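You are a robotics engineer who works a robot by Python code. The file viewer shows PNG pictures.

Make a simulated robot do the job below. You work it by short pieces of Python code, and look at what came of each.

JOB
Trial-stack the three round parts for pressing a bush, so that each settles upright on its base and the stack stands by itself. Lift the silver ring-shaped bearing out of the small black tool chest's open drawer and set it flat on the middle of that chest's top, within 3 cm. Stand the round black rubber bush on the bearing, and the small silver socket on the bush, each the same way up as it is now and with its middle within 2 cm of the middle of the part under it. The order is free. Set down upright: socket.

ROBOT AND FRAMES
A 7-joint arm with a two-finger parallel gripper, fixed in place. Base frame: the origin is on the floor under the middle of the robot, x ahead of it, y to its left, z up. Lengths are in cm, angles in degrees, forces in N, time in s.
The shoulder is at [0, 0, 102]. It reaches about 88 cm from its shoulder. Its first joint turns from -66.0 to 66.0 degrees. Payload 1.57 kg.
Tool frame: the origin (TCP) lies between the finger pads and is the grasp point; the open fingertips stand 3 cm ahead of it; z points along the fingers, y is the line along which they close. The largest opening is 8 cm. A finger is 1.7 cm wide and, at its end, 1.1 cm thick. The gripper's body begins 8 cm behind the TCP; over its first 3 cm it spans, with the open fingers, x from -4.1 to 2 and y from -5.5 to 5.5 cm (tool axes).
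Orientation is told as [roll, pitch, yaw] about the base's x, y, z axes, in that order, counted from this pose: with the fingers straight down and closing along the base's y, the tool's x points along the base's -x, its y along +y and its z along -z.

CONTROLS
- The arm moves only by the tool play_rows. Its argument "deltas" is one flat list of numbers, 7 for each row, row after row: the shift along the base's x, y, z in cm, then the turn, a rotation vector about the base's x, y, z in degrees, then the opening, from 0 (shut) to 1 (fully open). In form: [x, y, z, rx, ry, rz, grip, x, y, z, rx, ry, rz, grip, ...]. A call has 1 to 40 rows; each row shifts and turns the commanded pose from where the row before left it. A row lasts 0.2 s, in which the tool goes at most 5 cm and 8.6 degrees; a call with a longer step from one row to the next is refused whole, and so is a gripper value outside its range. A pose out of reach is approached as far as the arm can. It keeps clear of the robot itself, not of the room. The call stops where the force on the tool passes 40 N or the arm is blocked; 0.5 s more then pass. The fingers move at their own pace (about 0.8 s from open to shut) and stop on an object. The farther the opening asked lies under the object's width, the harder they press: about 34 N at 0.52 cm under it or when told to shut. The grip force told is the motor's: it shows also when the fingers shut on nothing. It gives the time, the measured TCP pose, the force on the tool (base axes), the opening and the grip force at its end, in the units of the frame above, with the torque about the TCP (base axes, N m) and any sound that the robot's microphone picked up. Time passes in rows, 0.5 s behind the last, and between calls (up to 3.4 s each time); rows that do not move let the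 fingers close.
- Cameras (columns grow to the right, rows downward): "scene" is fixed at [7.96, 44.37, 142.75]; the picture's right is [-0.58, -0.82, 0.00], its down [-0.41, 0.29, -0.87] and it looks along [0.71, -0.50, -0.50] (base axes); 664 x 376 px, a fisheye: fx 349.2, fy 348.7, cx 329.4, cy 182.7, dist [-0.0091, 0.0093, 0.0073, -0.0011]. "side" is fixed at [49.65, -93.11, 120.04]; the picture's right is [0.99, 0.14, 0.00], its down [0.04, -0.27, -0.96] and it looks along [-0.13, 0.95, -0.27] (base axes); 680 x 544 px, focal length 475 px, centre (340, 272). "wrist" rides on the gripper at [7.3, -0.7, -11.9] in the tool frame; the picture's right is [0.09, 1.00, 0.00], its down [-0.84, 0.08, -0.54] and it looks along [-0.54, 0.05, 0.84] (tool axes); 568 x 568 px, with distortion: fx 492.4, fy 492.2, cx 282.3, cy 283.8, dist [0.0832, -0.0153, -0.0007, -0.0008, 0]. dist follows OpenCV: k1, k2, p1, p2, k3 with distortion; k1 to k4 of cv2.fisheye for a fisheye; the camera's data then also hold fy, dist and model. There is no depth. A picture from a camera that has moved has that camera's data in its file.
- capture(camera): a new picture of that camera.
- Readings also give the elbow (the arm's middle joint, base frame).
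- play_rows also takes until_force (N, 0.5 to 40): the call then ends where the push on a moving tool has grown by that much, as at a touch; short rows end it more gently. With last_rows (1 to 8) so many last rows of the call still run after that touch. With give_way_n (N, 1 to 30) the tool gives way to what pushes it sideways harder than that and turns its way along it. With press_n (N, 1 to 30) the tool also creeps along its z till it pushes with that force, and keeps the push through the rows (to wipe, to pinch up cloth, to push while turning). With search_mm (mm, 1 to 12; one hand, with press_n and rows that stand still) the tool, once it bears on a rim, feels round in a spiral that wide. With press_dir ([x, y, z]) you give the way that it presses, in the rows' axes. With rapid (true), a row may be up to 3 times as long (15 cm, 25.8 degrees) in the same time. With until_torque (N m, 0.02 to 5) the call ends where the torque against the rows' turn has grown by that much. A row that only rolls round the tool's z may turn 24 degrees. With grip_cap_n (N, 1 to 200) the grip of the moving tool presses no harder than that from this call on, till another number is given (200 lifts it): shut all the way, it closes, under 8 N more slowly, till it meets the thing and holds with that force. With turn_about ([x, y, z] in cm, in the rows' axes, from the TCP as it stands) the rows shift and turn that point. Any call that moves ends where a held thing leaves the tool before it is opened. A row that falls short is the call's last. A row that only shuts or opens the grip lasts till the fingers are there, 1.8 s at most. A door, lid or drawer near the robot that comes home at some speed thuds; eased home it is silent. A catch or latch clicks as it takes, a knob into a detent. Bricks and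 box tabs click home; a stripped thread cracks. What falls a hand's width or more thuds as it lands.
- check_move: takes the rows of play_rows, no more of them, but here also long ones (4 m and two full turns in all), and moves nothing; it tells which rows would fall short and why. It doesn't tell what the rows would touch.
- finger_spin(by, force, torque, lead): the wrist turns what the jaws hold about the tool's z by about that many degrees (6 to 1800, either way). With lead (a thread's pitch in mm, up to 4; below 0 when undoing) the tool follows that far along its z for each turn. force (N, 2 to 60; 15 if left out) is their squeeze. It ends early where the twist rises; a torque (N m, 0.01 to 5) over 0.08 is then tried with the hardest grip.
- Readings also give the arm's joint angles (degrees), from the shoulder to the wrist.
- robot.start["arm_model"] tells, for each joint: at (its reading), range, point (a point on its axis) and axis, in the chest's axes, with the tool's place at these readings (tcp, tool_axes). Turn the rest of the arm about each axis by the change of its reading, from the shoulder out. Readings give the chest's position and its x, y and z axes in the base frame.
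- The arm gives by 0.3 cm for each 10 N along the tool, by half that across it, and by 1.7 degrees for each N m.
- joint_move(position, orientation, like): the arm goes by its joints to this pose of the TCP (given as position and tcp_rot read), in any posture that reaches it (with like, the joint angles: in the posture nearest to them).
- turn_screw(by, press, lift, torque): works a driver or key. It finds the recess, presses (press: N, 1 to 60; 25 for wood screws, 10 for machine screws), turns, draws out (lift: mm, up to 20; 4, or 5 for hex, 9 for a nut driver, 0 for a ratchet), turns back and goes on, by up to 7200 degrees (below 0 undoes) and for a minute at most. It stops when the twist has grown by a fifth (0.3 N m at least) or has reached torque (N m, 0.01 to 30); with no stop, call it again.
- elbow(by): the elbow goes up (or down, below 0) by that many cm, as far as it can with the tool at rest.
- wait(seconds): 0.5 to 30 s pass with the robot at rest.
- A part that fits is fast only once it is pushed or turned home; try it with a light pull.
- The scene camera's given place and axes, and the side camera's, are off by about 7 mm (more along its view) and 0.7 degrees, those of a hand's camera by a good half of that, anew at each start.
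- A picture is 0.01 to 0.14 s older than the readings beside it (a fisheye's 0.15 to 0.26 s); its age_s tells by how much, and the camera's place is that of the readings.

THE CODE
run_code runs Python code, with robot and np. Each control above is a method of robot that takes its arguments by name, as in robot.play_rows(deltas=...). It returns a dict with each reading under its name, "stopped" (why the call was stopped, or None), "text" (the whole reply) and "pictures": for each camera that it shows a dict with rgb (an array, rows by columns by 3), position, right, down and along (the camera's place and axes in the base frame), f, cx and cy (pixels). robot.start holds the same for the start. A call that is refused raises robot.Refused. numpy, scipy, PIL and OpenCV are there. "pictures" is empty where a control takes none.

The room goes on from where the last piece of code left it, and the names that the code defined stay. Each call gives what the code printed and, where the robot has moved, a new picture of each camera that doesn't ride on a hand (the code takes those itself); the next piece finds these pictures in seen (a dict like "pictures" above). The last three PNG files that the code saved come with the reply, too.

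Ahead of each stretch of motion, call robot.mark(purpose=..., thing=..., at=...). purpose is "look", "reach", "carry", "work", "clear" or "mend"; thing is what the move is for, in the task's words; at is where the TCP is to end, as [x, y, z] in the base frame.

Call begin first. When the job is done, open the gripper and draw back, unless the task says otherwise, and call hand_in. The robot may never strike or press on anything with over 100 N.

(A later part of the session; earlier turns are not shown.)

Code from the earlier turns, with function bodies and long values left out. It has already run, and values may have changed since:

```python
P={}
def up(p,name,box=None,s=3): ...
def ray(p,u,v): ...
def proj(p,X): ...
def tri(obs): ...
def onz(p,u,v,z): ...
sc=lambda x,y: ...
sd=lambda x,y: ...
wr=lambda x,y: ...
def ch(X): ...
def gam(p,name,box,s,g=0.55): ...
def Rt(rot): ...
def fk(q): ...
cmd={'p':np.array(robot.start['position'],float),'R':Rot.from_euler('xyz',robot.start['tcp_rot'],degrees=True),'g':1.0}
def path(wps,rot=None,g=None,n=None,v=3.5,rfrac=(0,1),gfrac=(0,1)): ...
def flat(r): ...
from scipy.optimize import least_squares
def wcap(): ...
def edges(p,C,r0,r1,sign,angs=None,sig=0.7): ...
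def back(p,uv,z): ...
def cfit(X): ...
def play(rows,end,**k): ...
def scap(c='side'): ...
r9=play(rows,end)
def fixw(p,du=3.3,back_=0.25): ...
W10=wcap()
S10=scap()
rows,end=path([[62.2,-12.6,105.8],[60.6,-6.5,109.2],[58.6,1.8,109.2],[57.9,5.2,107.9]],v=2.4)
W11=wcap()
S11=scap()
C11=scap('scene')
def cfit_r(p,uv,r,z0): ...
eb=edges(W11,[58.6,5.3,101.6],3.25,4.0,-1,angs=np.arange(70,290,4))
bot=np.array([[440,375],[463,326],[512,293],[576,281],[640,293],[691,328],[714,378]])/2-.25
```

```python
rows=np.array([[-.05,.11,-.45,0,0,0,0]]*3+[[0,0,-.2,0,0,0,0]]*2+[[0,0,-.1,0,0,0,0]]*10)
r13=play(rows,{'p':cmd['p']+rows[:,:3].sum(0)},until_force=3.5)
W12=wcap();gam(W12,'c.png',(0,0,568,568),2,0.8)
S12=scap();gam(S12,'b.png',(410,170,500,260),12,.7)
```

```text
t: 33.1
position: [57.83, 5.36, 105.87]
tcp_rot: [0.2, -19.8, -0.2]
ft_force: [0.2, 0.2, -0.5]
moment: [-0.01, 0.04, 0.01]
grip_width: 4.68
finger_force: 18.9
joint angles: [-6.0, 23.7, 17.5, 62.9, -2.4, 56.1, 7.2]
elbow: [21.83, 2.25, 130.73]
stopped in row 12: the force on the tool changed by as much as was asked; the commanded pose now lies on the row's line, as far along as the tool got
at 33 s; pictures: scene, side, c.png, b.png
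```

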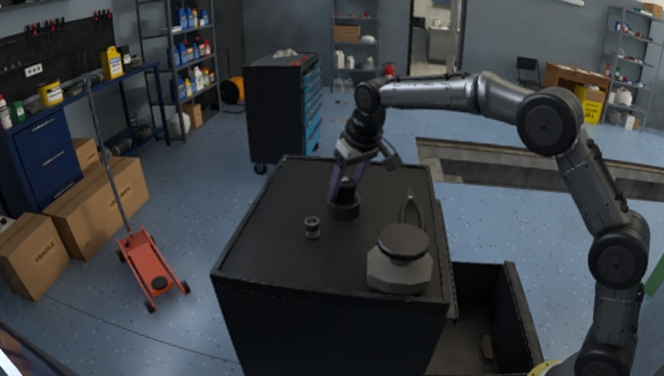

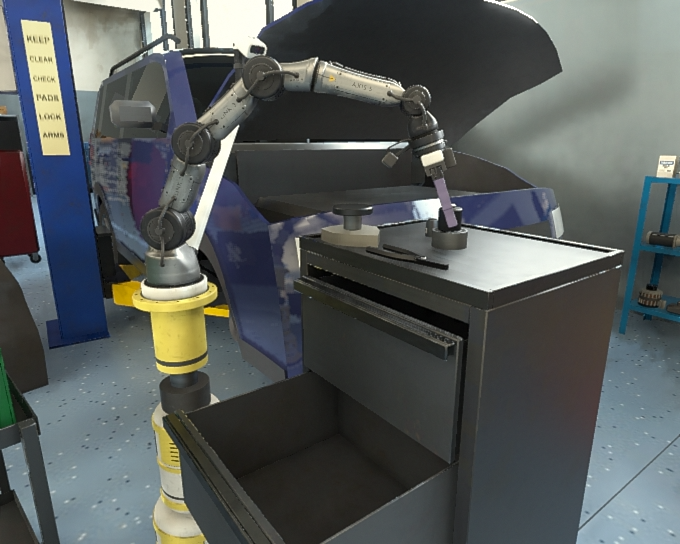

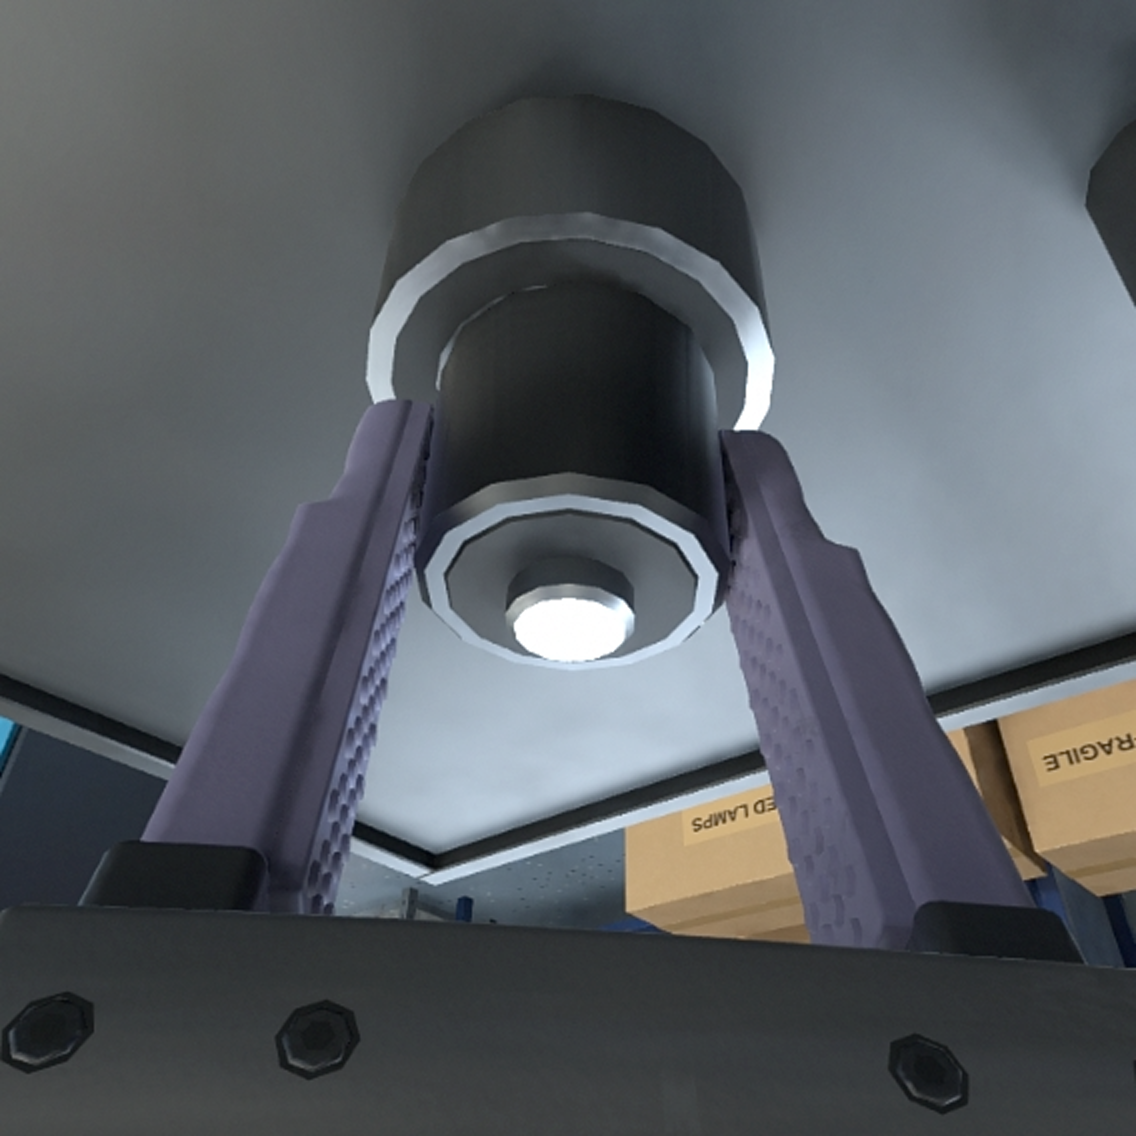

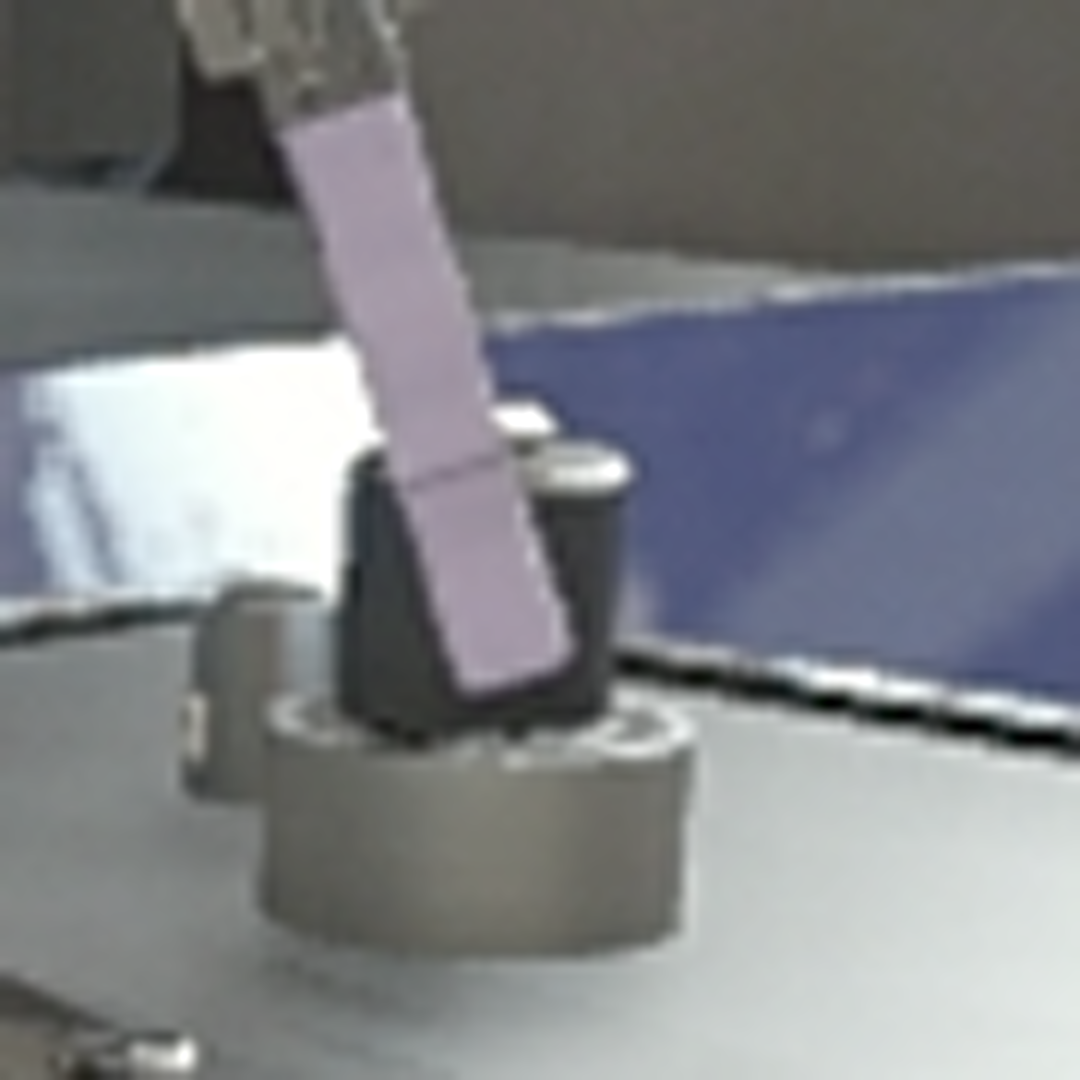

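```python
Xs,e=tri([(P['side'],431.4,220.7),(P['scene'],310.0,221.0)]);print(Xs,e)
cmd['g']=0.85
rows,end=path([[56.4,5.36,109.9],[55.0,7.4,112.2],[53.8,12.6,111.0],[53.4,Xs[1],107.0]],g=0.68,gfrac=(.4,.85),v=2.2)
chk=robot.check_move(deltas=flat(rows))['text'];print(chk);print((cmd['p']+np.cumsum(rows[:,:3],0)).round(1))
assert chk=='every row is in reach' and abs(Xs[1]-15.6)<.6
robot.mark(purpose='clear',thing='round black rubber bush',at=[57.83,5.36,105.87])
r14=play(np.array([[0,0,0,0,0,0,.85]]),{'g':.85})
W13=wcap()
robot.mark(purpose='reach',thing='small silver socket',at=[54.7,float(Xs[1]),102.3])
r15=play(rows,end)
W14=wcap();gam(W14,'c.png',(0,0,568,568),2,0.8)
S14=scap();gam(S14,'b.png',(400,170,490,260),12,.7)
C14=scap('scene');gam(C14,'a.png',(275,145,385,245),11,.6)
```

```text
[ 55.41  15.53 102.07] [0.04, 0.04]
every row is in reach
[[ 57.6   5.4 106.5]
 [ 57.2   5.4 107.8]
 [ 56.5   5.4 109.7]
 [ 55.7   6.1 111.4]
 [ 54.9   7.7 112.2]
 [ 54.3   9.7 111.9]
 [ 54.   11.6 111.4]
 [ 53.7  13.4 110.4]
 [ 53.5  14.7 108.8]
 [ 53.4  15.3 107.6]
 [ 53.4  15.5 107. ]]
t: 33.6
position: [57.82, 5.36, 105.86]
tcp_rot: [0.2, -19.8, -0.2]
ft_force: [-0.3, -0.7, 0.1]
mean force: [0.04, -0.24, 0.06]
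moment: [0.01, 0.03, -0.03]
grip_width: 6.81
finger_force: 0.1
joint angles: [-6.1, 23.7, 17.5, 62.9, -2.4, 56.1, 7.2]
elbow: [21.83, 2.25, 130.73]
t: 36.1
position: [53.15, 15.48, 107.12]
tcp_rot: [-0.2, -20.1, -0.2]
ft_force: [-0.4, 0.1, 1.1]
moment: [0.0, -0.02, 0.01]
grip_width: 5.34
finger_force: 0.0
joint angles: [-18.8, 18.9, 18.6, 67.2, -7.8, 56.5, 22.3]
elbow: [18.74, 6.18, 132.52]
at 36 s; pictures: scene, side, c.png, b.png, a.png
```

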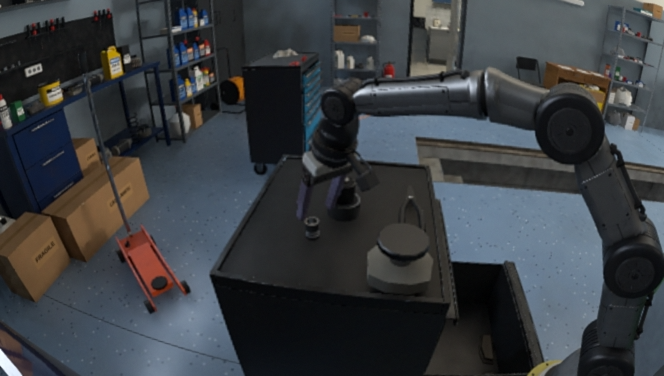

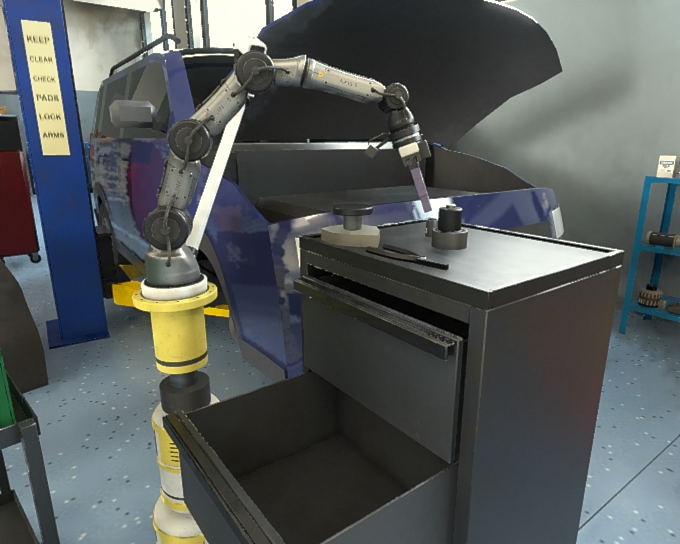

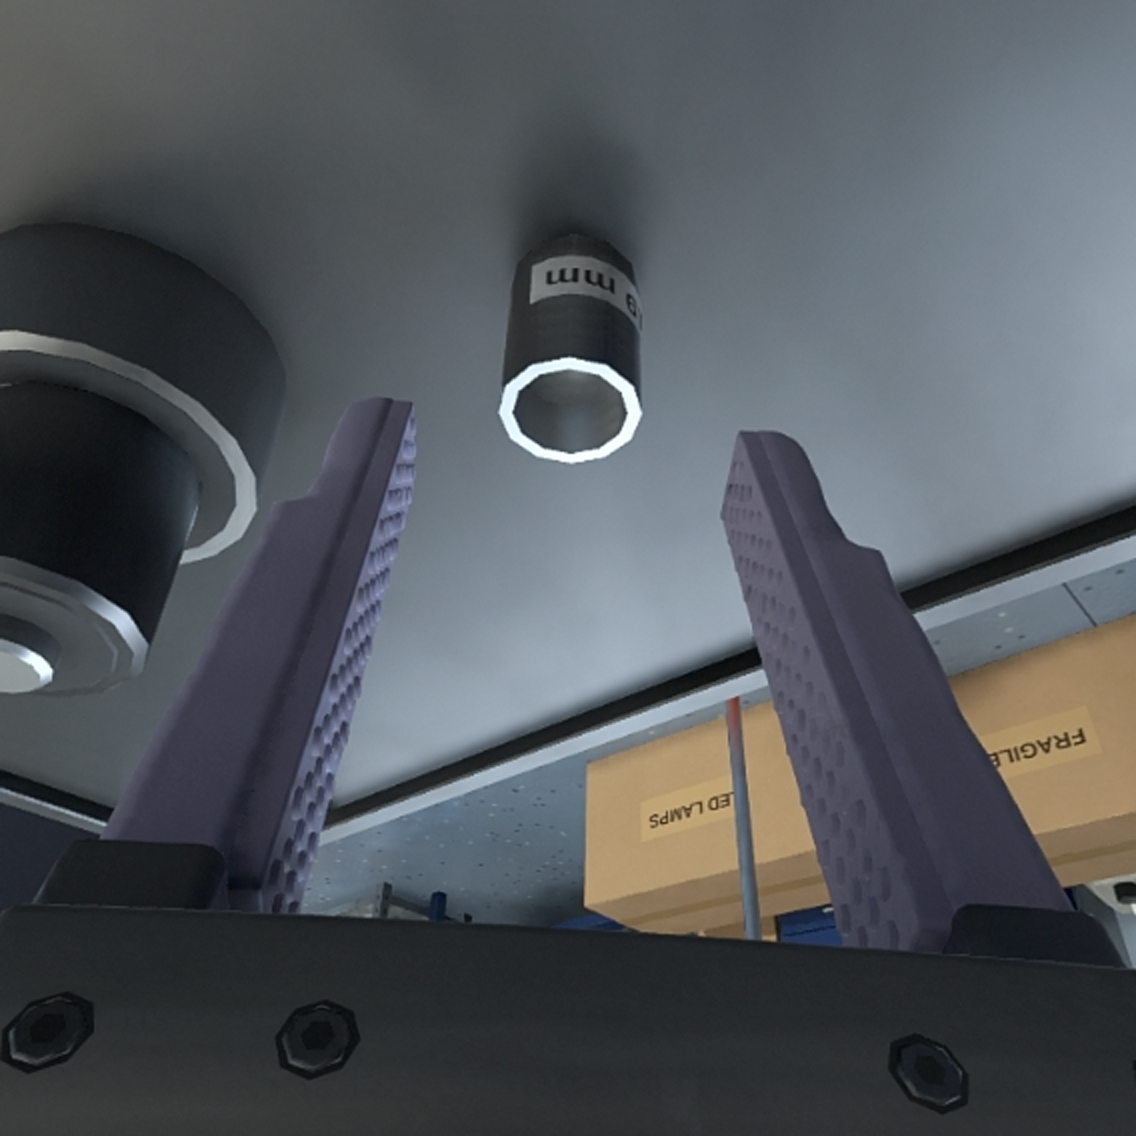

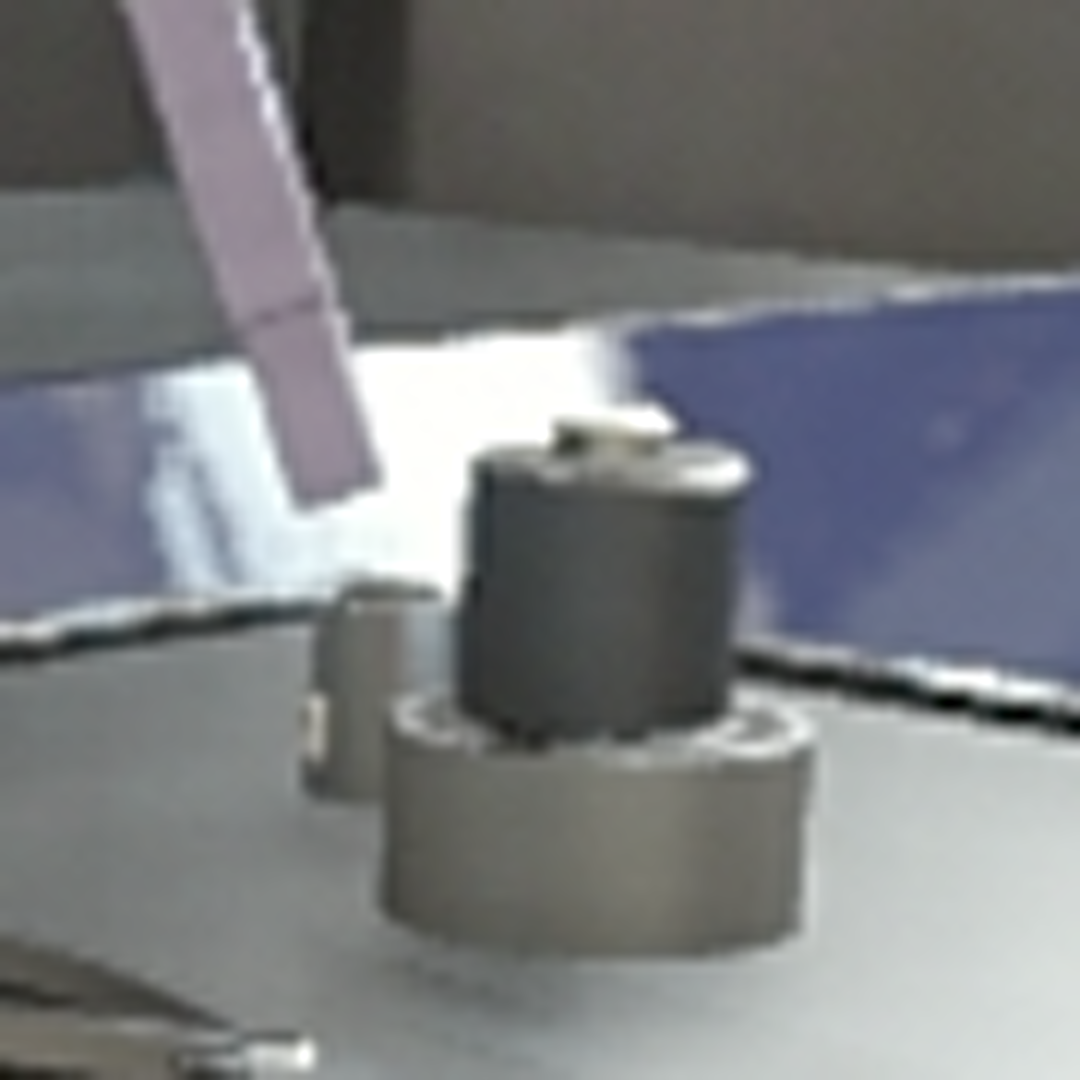

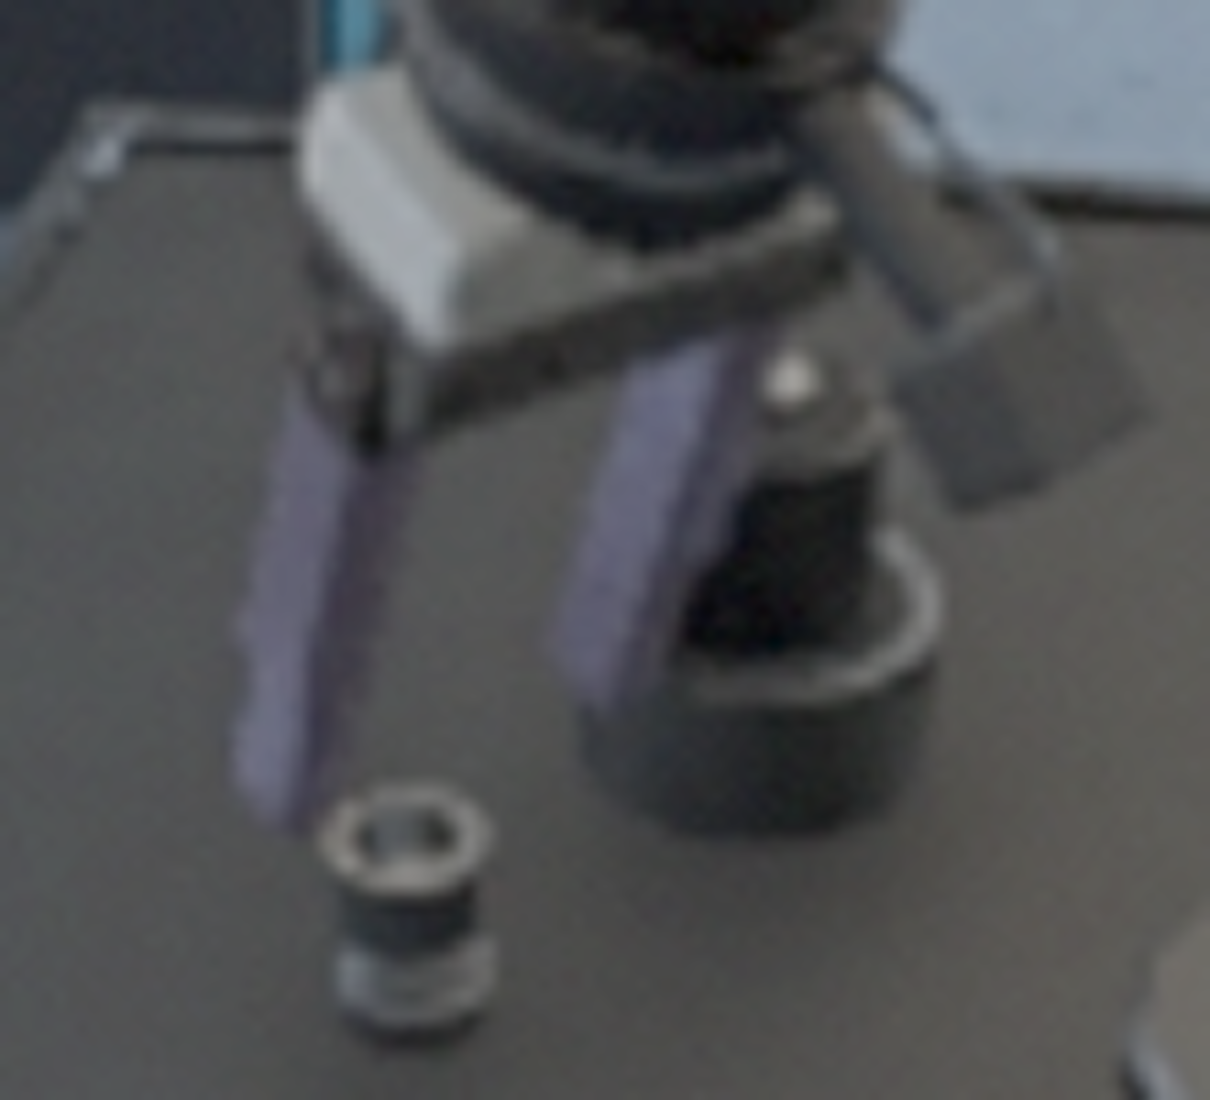

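```python
pos=np.array(r15['position']);R=Rt(r15['tcp_rot'])
t=proj(S14,pos+R@np.array([0,-3.1,3]))[0];off=np.array([400+342/12-.5,170+497/12-.5])-t;print('side off',off)
Cs=onz(W14,285.1,203.5,102.2)
es=edges(W14,Cs,1.2,1.8,-1)
for z in (101.9,102.1,102.3,102.5): print(z,cfit(back(fixw(W14),es,z)))
bot=np.array([[519,263],[542,240],[575,233],[607,241],[631,263]])/2-.25
for z in (98.2,98.4,98.6): print('bot',z,cfit(back(fixw(W14),bot,z)))
print(tri([(fixw(W14),285.1,205.3),(S14,*(np.array([431.8,219.1])-off))]))
gam(W14,'c.png',(230,100,340,240),8,0.8)
```

```text
side off [ 1.31797987 -1.98848743]
101.9 (array([55.515, 15.483,  1.355]), 0.012)
102.1 (array([55.323, 15.474,  1.336]), 0.012)
102.3 (array([55.13 , 15.464,  1.316]), 0.012)
102.5 (array([54.937, 15.454,  1.297]), 0.012)
bot 98.2 (array([55.427, 15.479,  1.318]), 0.005)
bot 98.4 (array([55.275, 15.471,  1.303]), 0.005)
bot 98.6 (array([55.124, 15.464,  1.288]), 0.005)
(array([ 55.27,  15.49, 102.05]), [0.04, 0.04])
at 36 s; pictures: c.png
```

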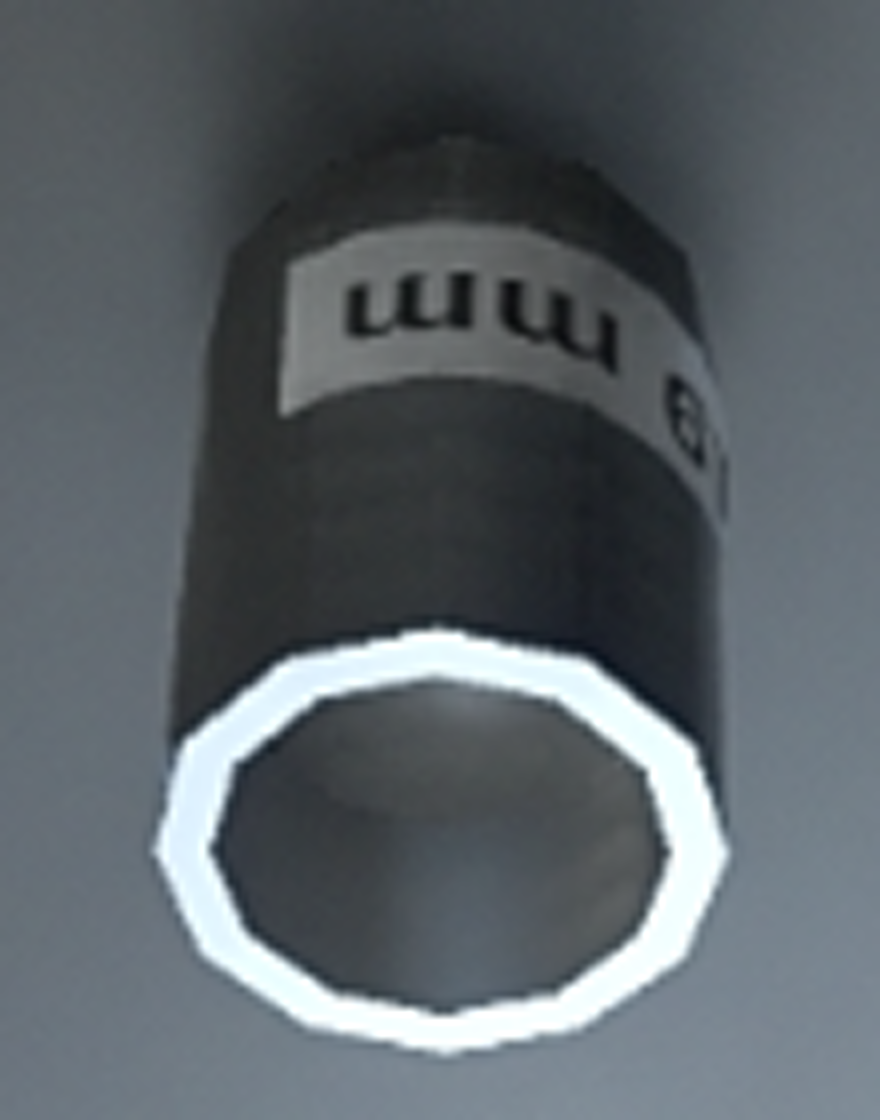

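```python
cmd['p']=np.array(r15['position'],float)
rows,end=path([[54.78,15.48,102.3]],n=6,g=0.56)
assert robot.check_move(deltas=flat(rows))['text']=='every row is in reach'
r16=play(rows,end)
W15=wcap()
es=edges(fixw(W15),[55.3,15.48,102.1],1.1,1.8,-1);c15=cfit(back(fixw(W15),es,102.1));print(c15)
if abs(c15[0][1]-r16['position'][1]-0.08)<0.3:
    r17=play(np.array([[0,0,0,0,0,0,0.]]),{'g':0.0},grip_cap_n=14)
W16=wcap();gam(W16,'c.png',(0,0,568,568),2,0.8)
gam(W15,'a.png',(0,0,568,568),2,0.8)
S16=scap();gam(S16,'b.png',(400,170,490,260),12,.7)
```

```text
t: 37.9
position: [54.94, 15.59, 102.06]
tcp_rot: [-0.1, -20.0, -0.1]
ft_force: [0.0, -0.6, 0.5]
moment: [0.02, 0.01, 0.01]
grip_width: 4.4
finger_force: 0.0
joint angles: [-18.2, 22.2, 21.2, 67.4, -8.1, 50.5, 22.5]
elbow: [20.81, 6.75, 130.61]
(array([55.488, 15.379,  1.355]), 0.013)
t: 39.3
position: [54.94, 15.57, 102.06]
tcp_rot: [0.0, -20.0, -0.1]
ft_force: [-0.5, 0.1, 0.3]
mean force: [0.0, -0.06, -0.13]
moment: [0.02, 0.01, -0.01]
grip_width: 2.74
finger_force: 14.0
joint angles: [-18.2, 22.1, 21.2, 67.4, -8.1, 50.5, 22.5]
elbow: [20.81, 6.75, 130.61]
at 39 s; pictures: scene, side, c.png, a.png, b.png
```

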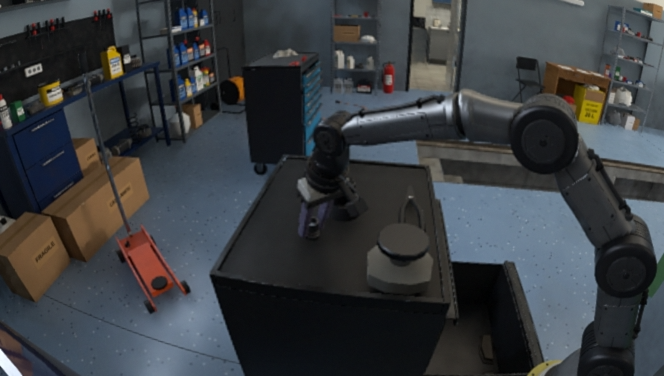

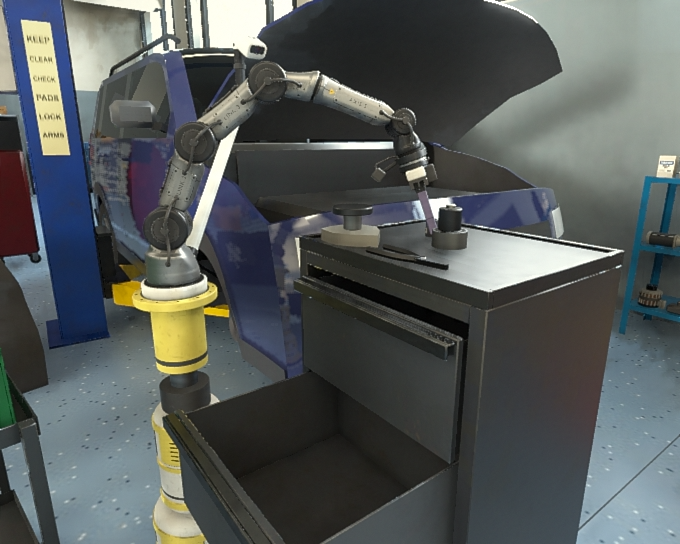

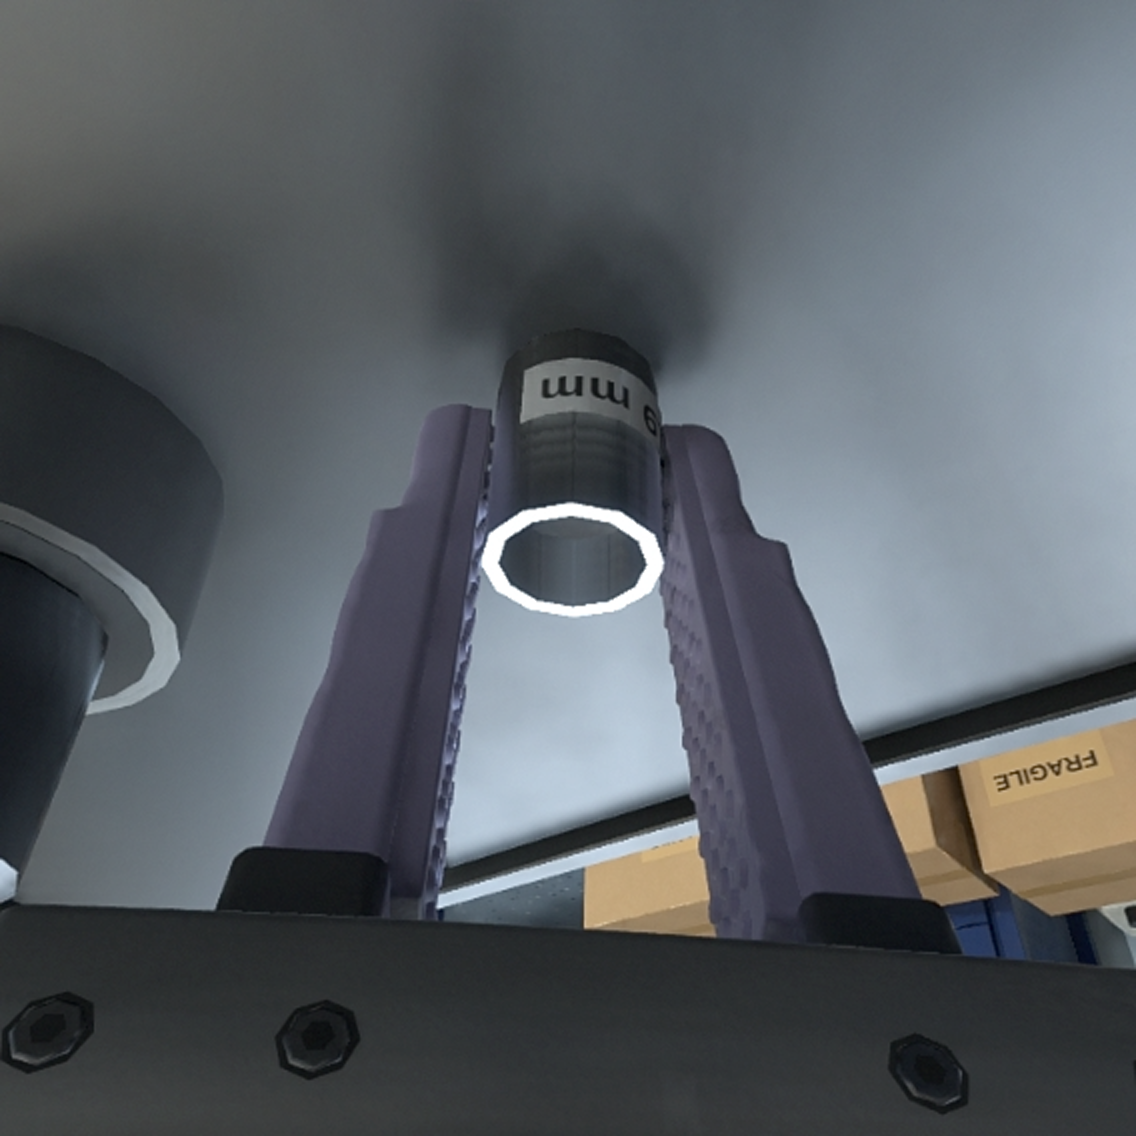

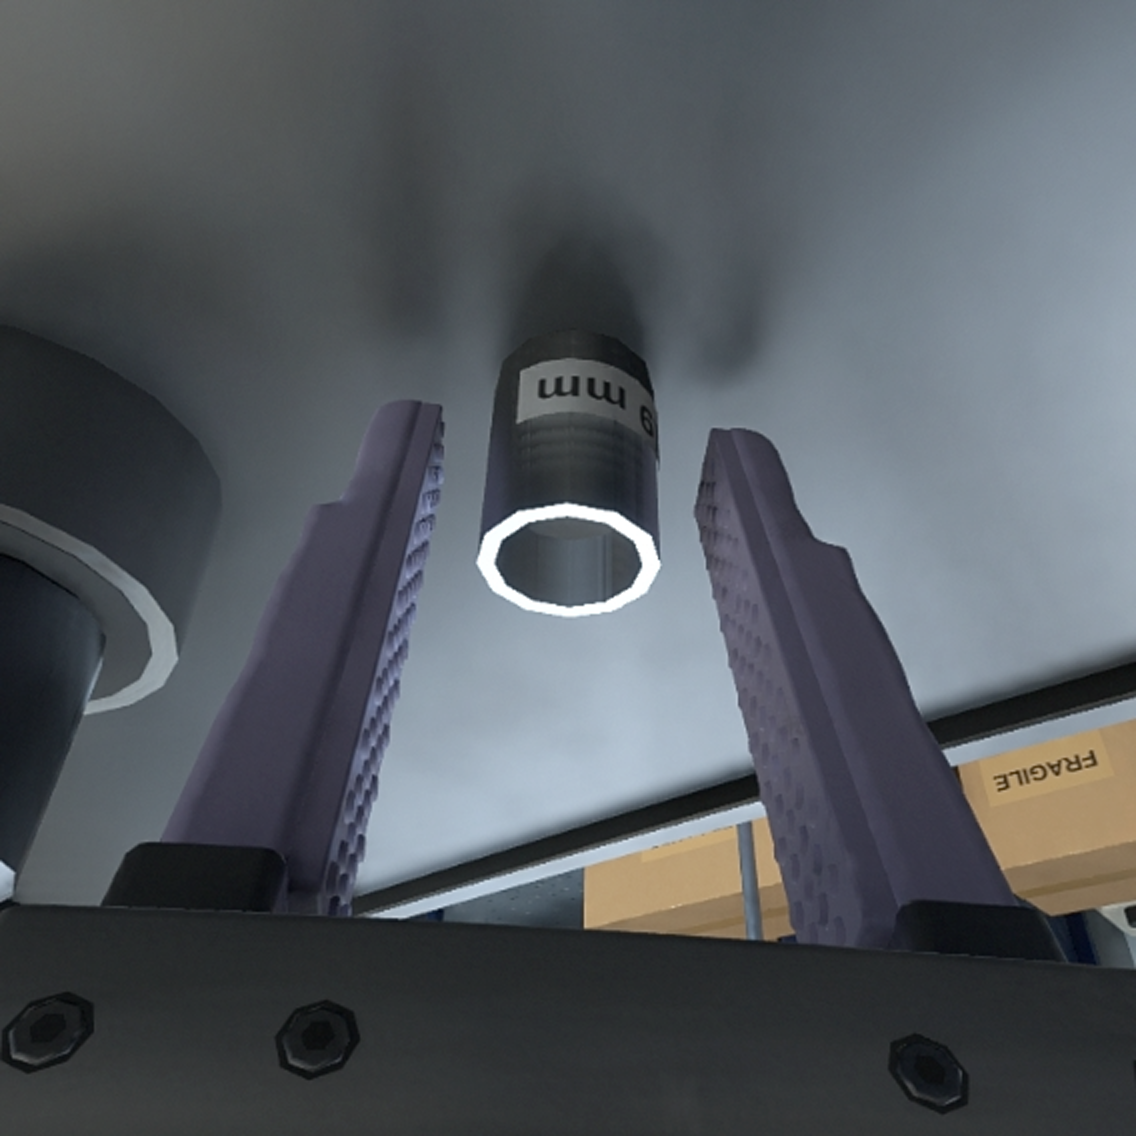

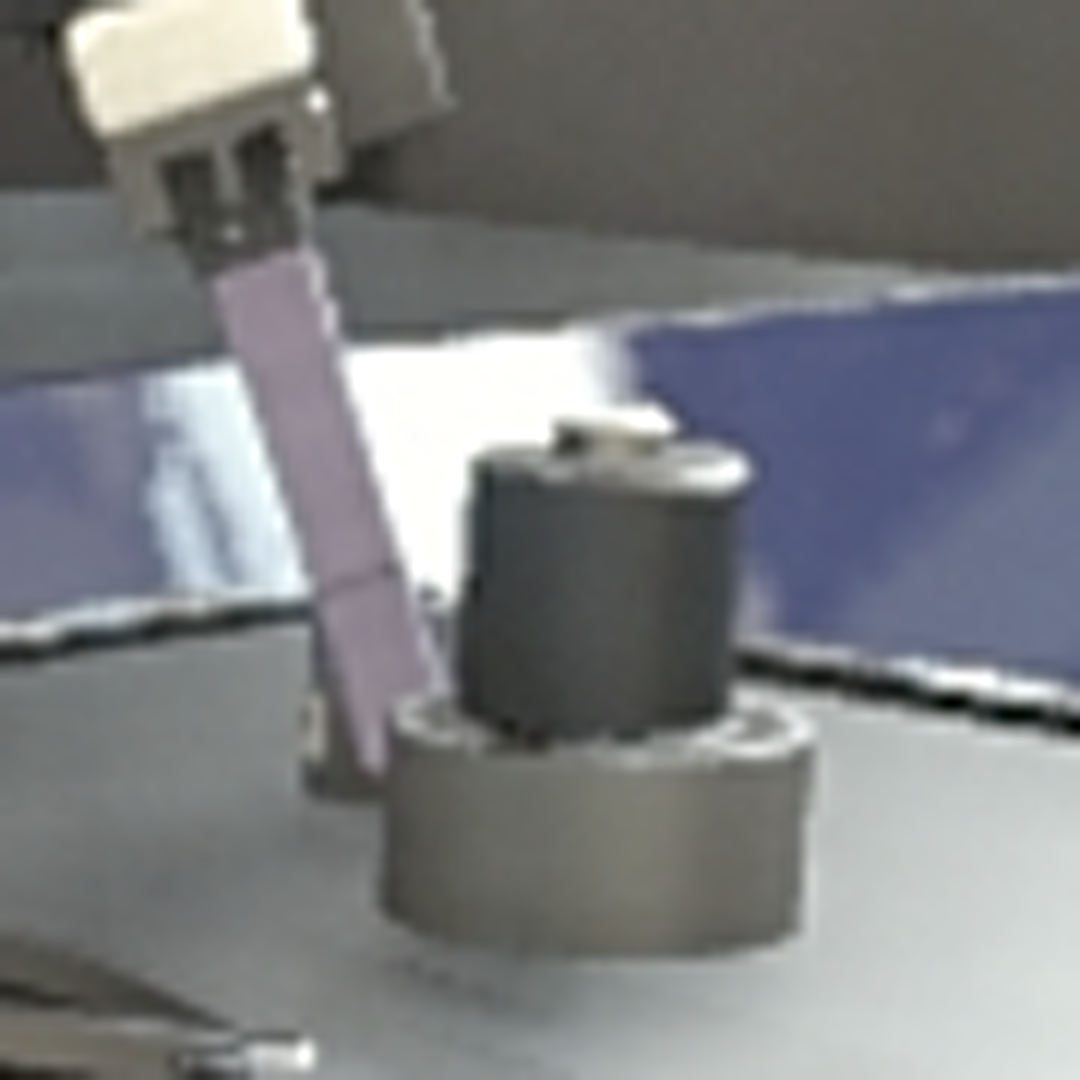

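```python
cmd['p']=np.array([55.0,15.55,102.15])
rows,end=path([[55.1,15.3,107.5],[55.9,13.0,112.6],[57.2,9.0,114.0],[58.2,5.4,113.3]],v=2.2)
chk=robot.check_move(deltas=flat(rows))['text'];print(chk);print((cmd['p']+np.cumsum(rows[:,:3],0)).round(1))
assert chk=='every row is in reach'
robot.mark(purpose='carry',thing='small silver socket',at=[58.15,5.35,110.6])
r18=play(rows,end)
W17=wcap();gam(W17,'c.png',(184,40,384,320),5,0.8)
S17=scap();gam(S17,'b.png',(410,160,500,250),12,.7)
C17=scap('scene');gam(C17,'a.png',(300,130,390,225),12,.6)
```

```text
every row is in reach
[[ 55.   15.5 102.9]
 [ 55.   15.5 104.3]
 [ 55.1  15.4 106.5]
 [ 55.2  15.1 108.6]
 [ 55.4  14.4 110.6]
 [ 55.8  13.2 112.4]
 [ 56.4  11.5 113.5]
 [ 57.1   9.5 114. ]
 [ 57.7   7.4 113.9]
 [ 58.    6.1 113.5]
 [ 58.2   5.4 113.3]]
t: 41.8
position: [58.2, 5.37, 113.38]
tcp_rot: [0.0, -20.0, -0.1]
ft_force: [-0.4, -0.9, -0.8]
moment: [0.0, -0.01, -0.01]
grip_width: 2.74
finger_force: 13.7
joint angles: [-6.1, 27.4, 9.8, 53.0, -2.3, 70.0, 6.7]
elbow: [21.86, 2.33, 131.04]
at 42 s; pictures: scene, side, c.png, b.png, a.png
```

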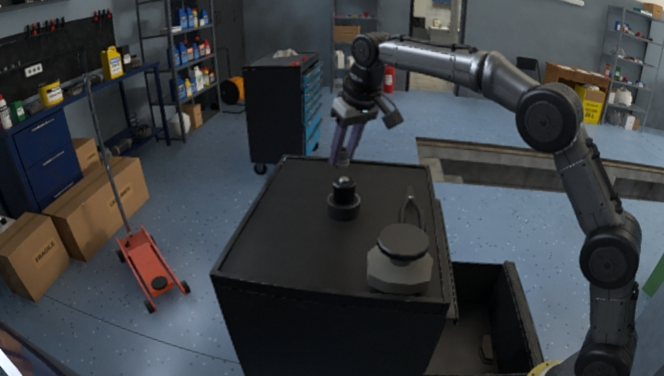

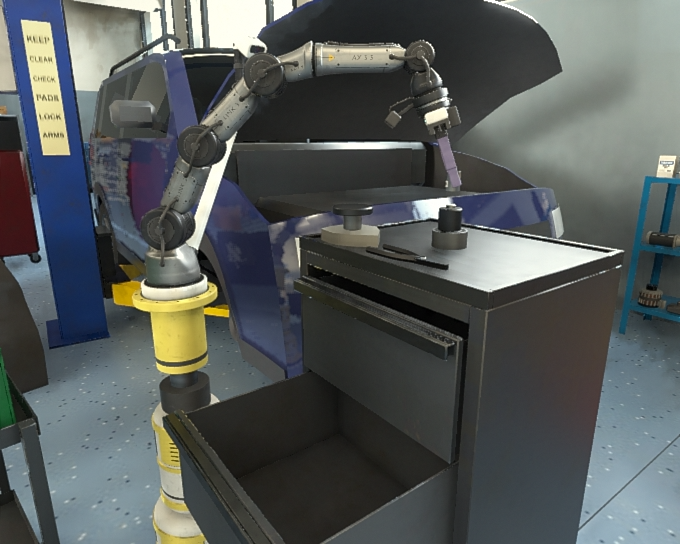

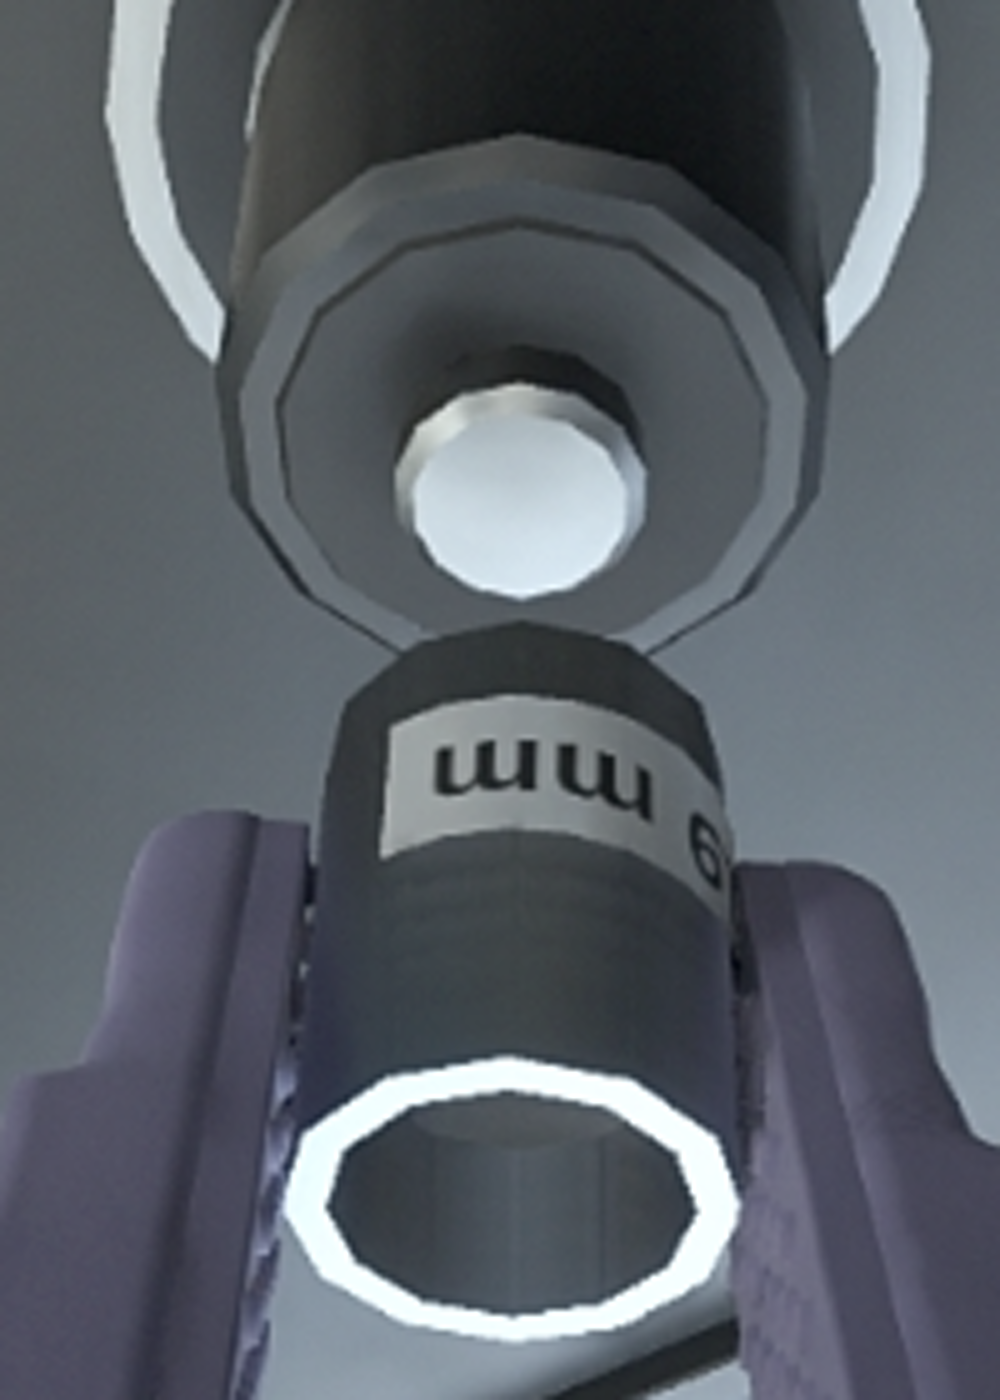

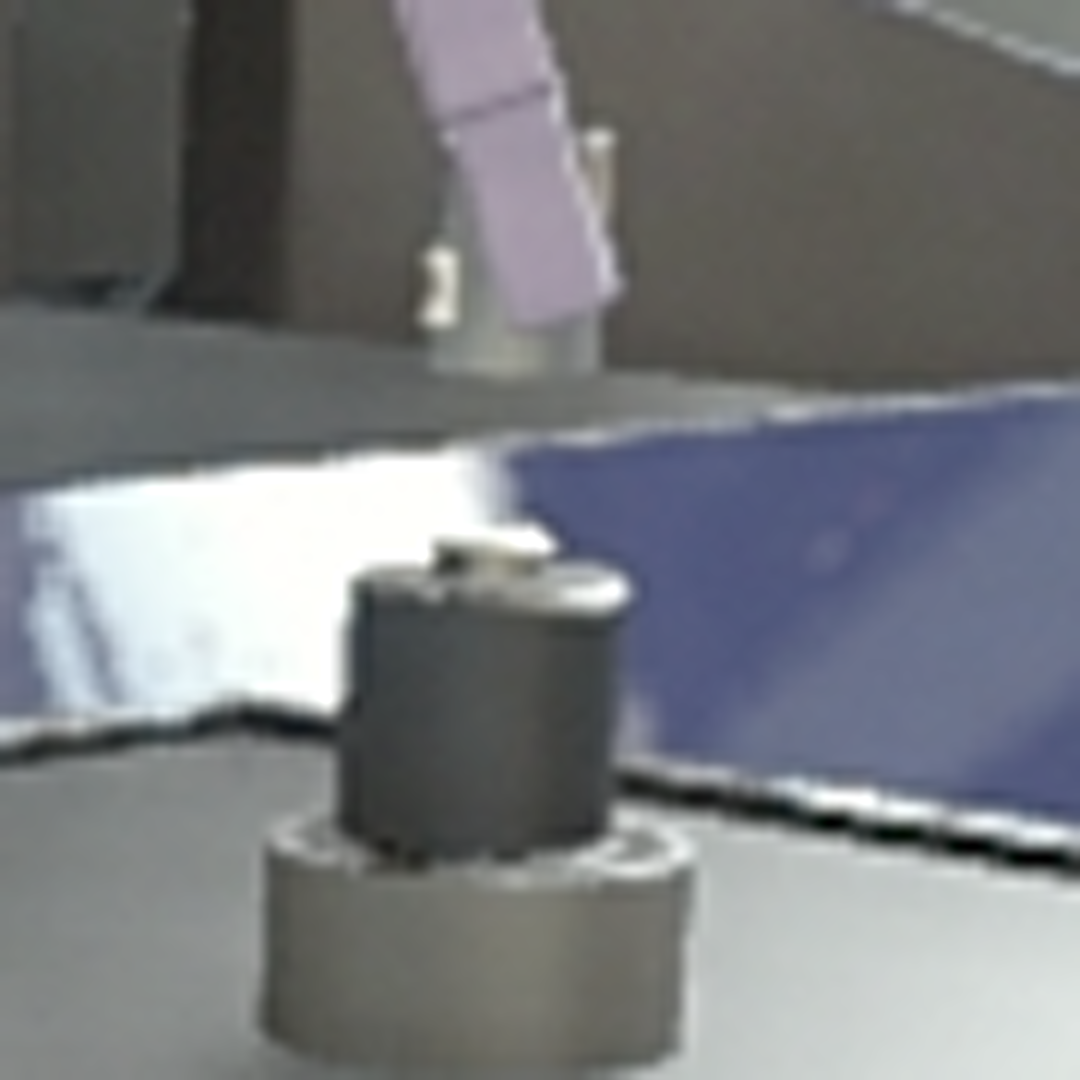

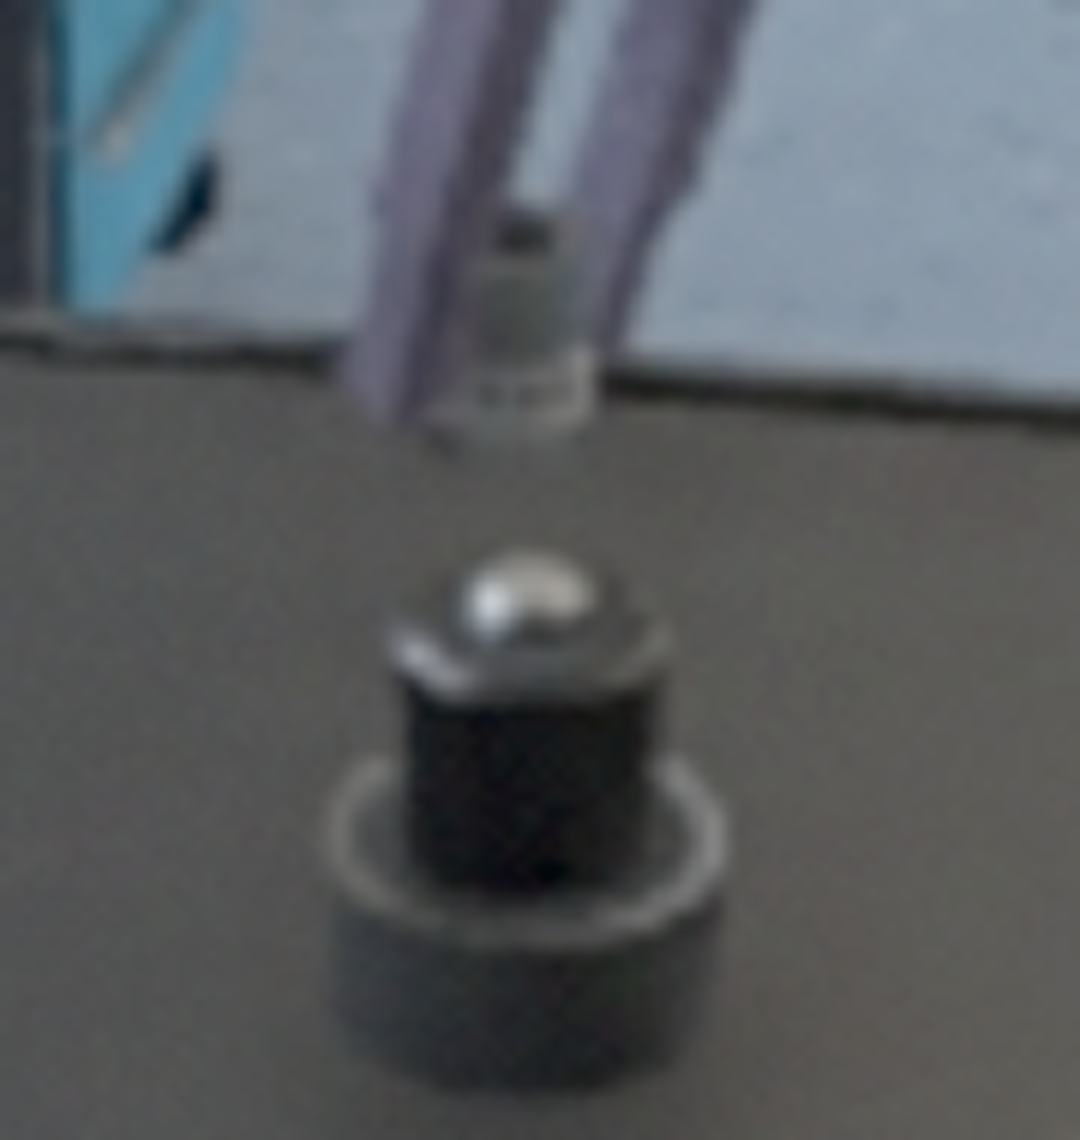

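```python
cv=lambda a:np.array(a)/5+[184-.4,40-.4]
pinpts=cv([[413,500],[520,410],[627,503],[522,601]])
sb=cv([[345,705],[410,645],[522,619],[633,647],[700,706]])
for z in (106.7,106.9): print('pin',z,cfit(back(fixw(W17),pinpts,z)))
for z in (109.5,109.66): print('socket bottom',z,cfit(back(fixw(W17),sb,z)))
es=edges(fixw(W17),[58.7,5.35,113.42],1.1,1.6,-1);print('socket top',cfit(back(fixw(W17),es,113.42)))
print('side pin',proj(S17,[58.6,5.35,106.9]),410+492/12-.5,160+535/12-.5,'socket bottom',proj(S17,[58.6,5.35,109.66]),410+516/12-.5,160+368/12-.5)
```

```text
pin 106.7 (array([58.69 ,  5.288,  0.828]), 0.021)
pin 106.9 (array([58.541,  5.28 ,  0.817]), 0.021)
socket bottom 109.5 (array([58.773,  5.393,  1.342]), 0.002)
socket bottom 109.66 (array([58.627,  5.384,  1.326]), 0.002)
socket top (array([58.587,  5.401,  1.334]), 0.011)
side pin [[450.77900173 205.80959038]] 450.5 204.08333333333334 socket bottom [[451.64501099 192.06834001]] 452.5 190.16666666666666
at 42 s; pictures: none, as the robot has not moved
```

```python
rows=np.array([[-.035,-.02,-.5,0,0,0,0]]*4+[[0,0,-.2,0,0,0,0]]*2+[[0,0,-.08,0,0,0,0]]*12)
r19=play(rows,{'p':cmd['p']+rows[:,:3].sum(0)},until_force=3)
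W18=wcap();gam(W18,'c.png',(184,40,384,320),5,0.8)
S18=scap();gam(S18,'b.png',(410,160,500,250),12,.7)
C18=scap('scene');gam(C18,'a.png',(300,130,390,225),12,.6)
```

```text
t: 45.6
position: [57.92, 5.25, 110.05]
tcp_rot: [0.0, -20.0, -0.1]
ft_force: [0.4, 0.2, 1.6]
moment: [-0.04, -0.04, 0.01]
grip_width: 2.74
finger_force: 13.2
joint angles: [-6.1, 24.9, 13.5, 58.3, -2.5, 63.3, 7.0]
elbow: [21.65, 2.33, 131.46]
at 46 s; pictures: scene, side, c.png, b.png, a.png
```

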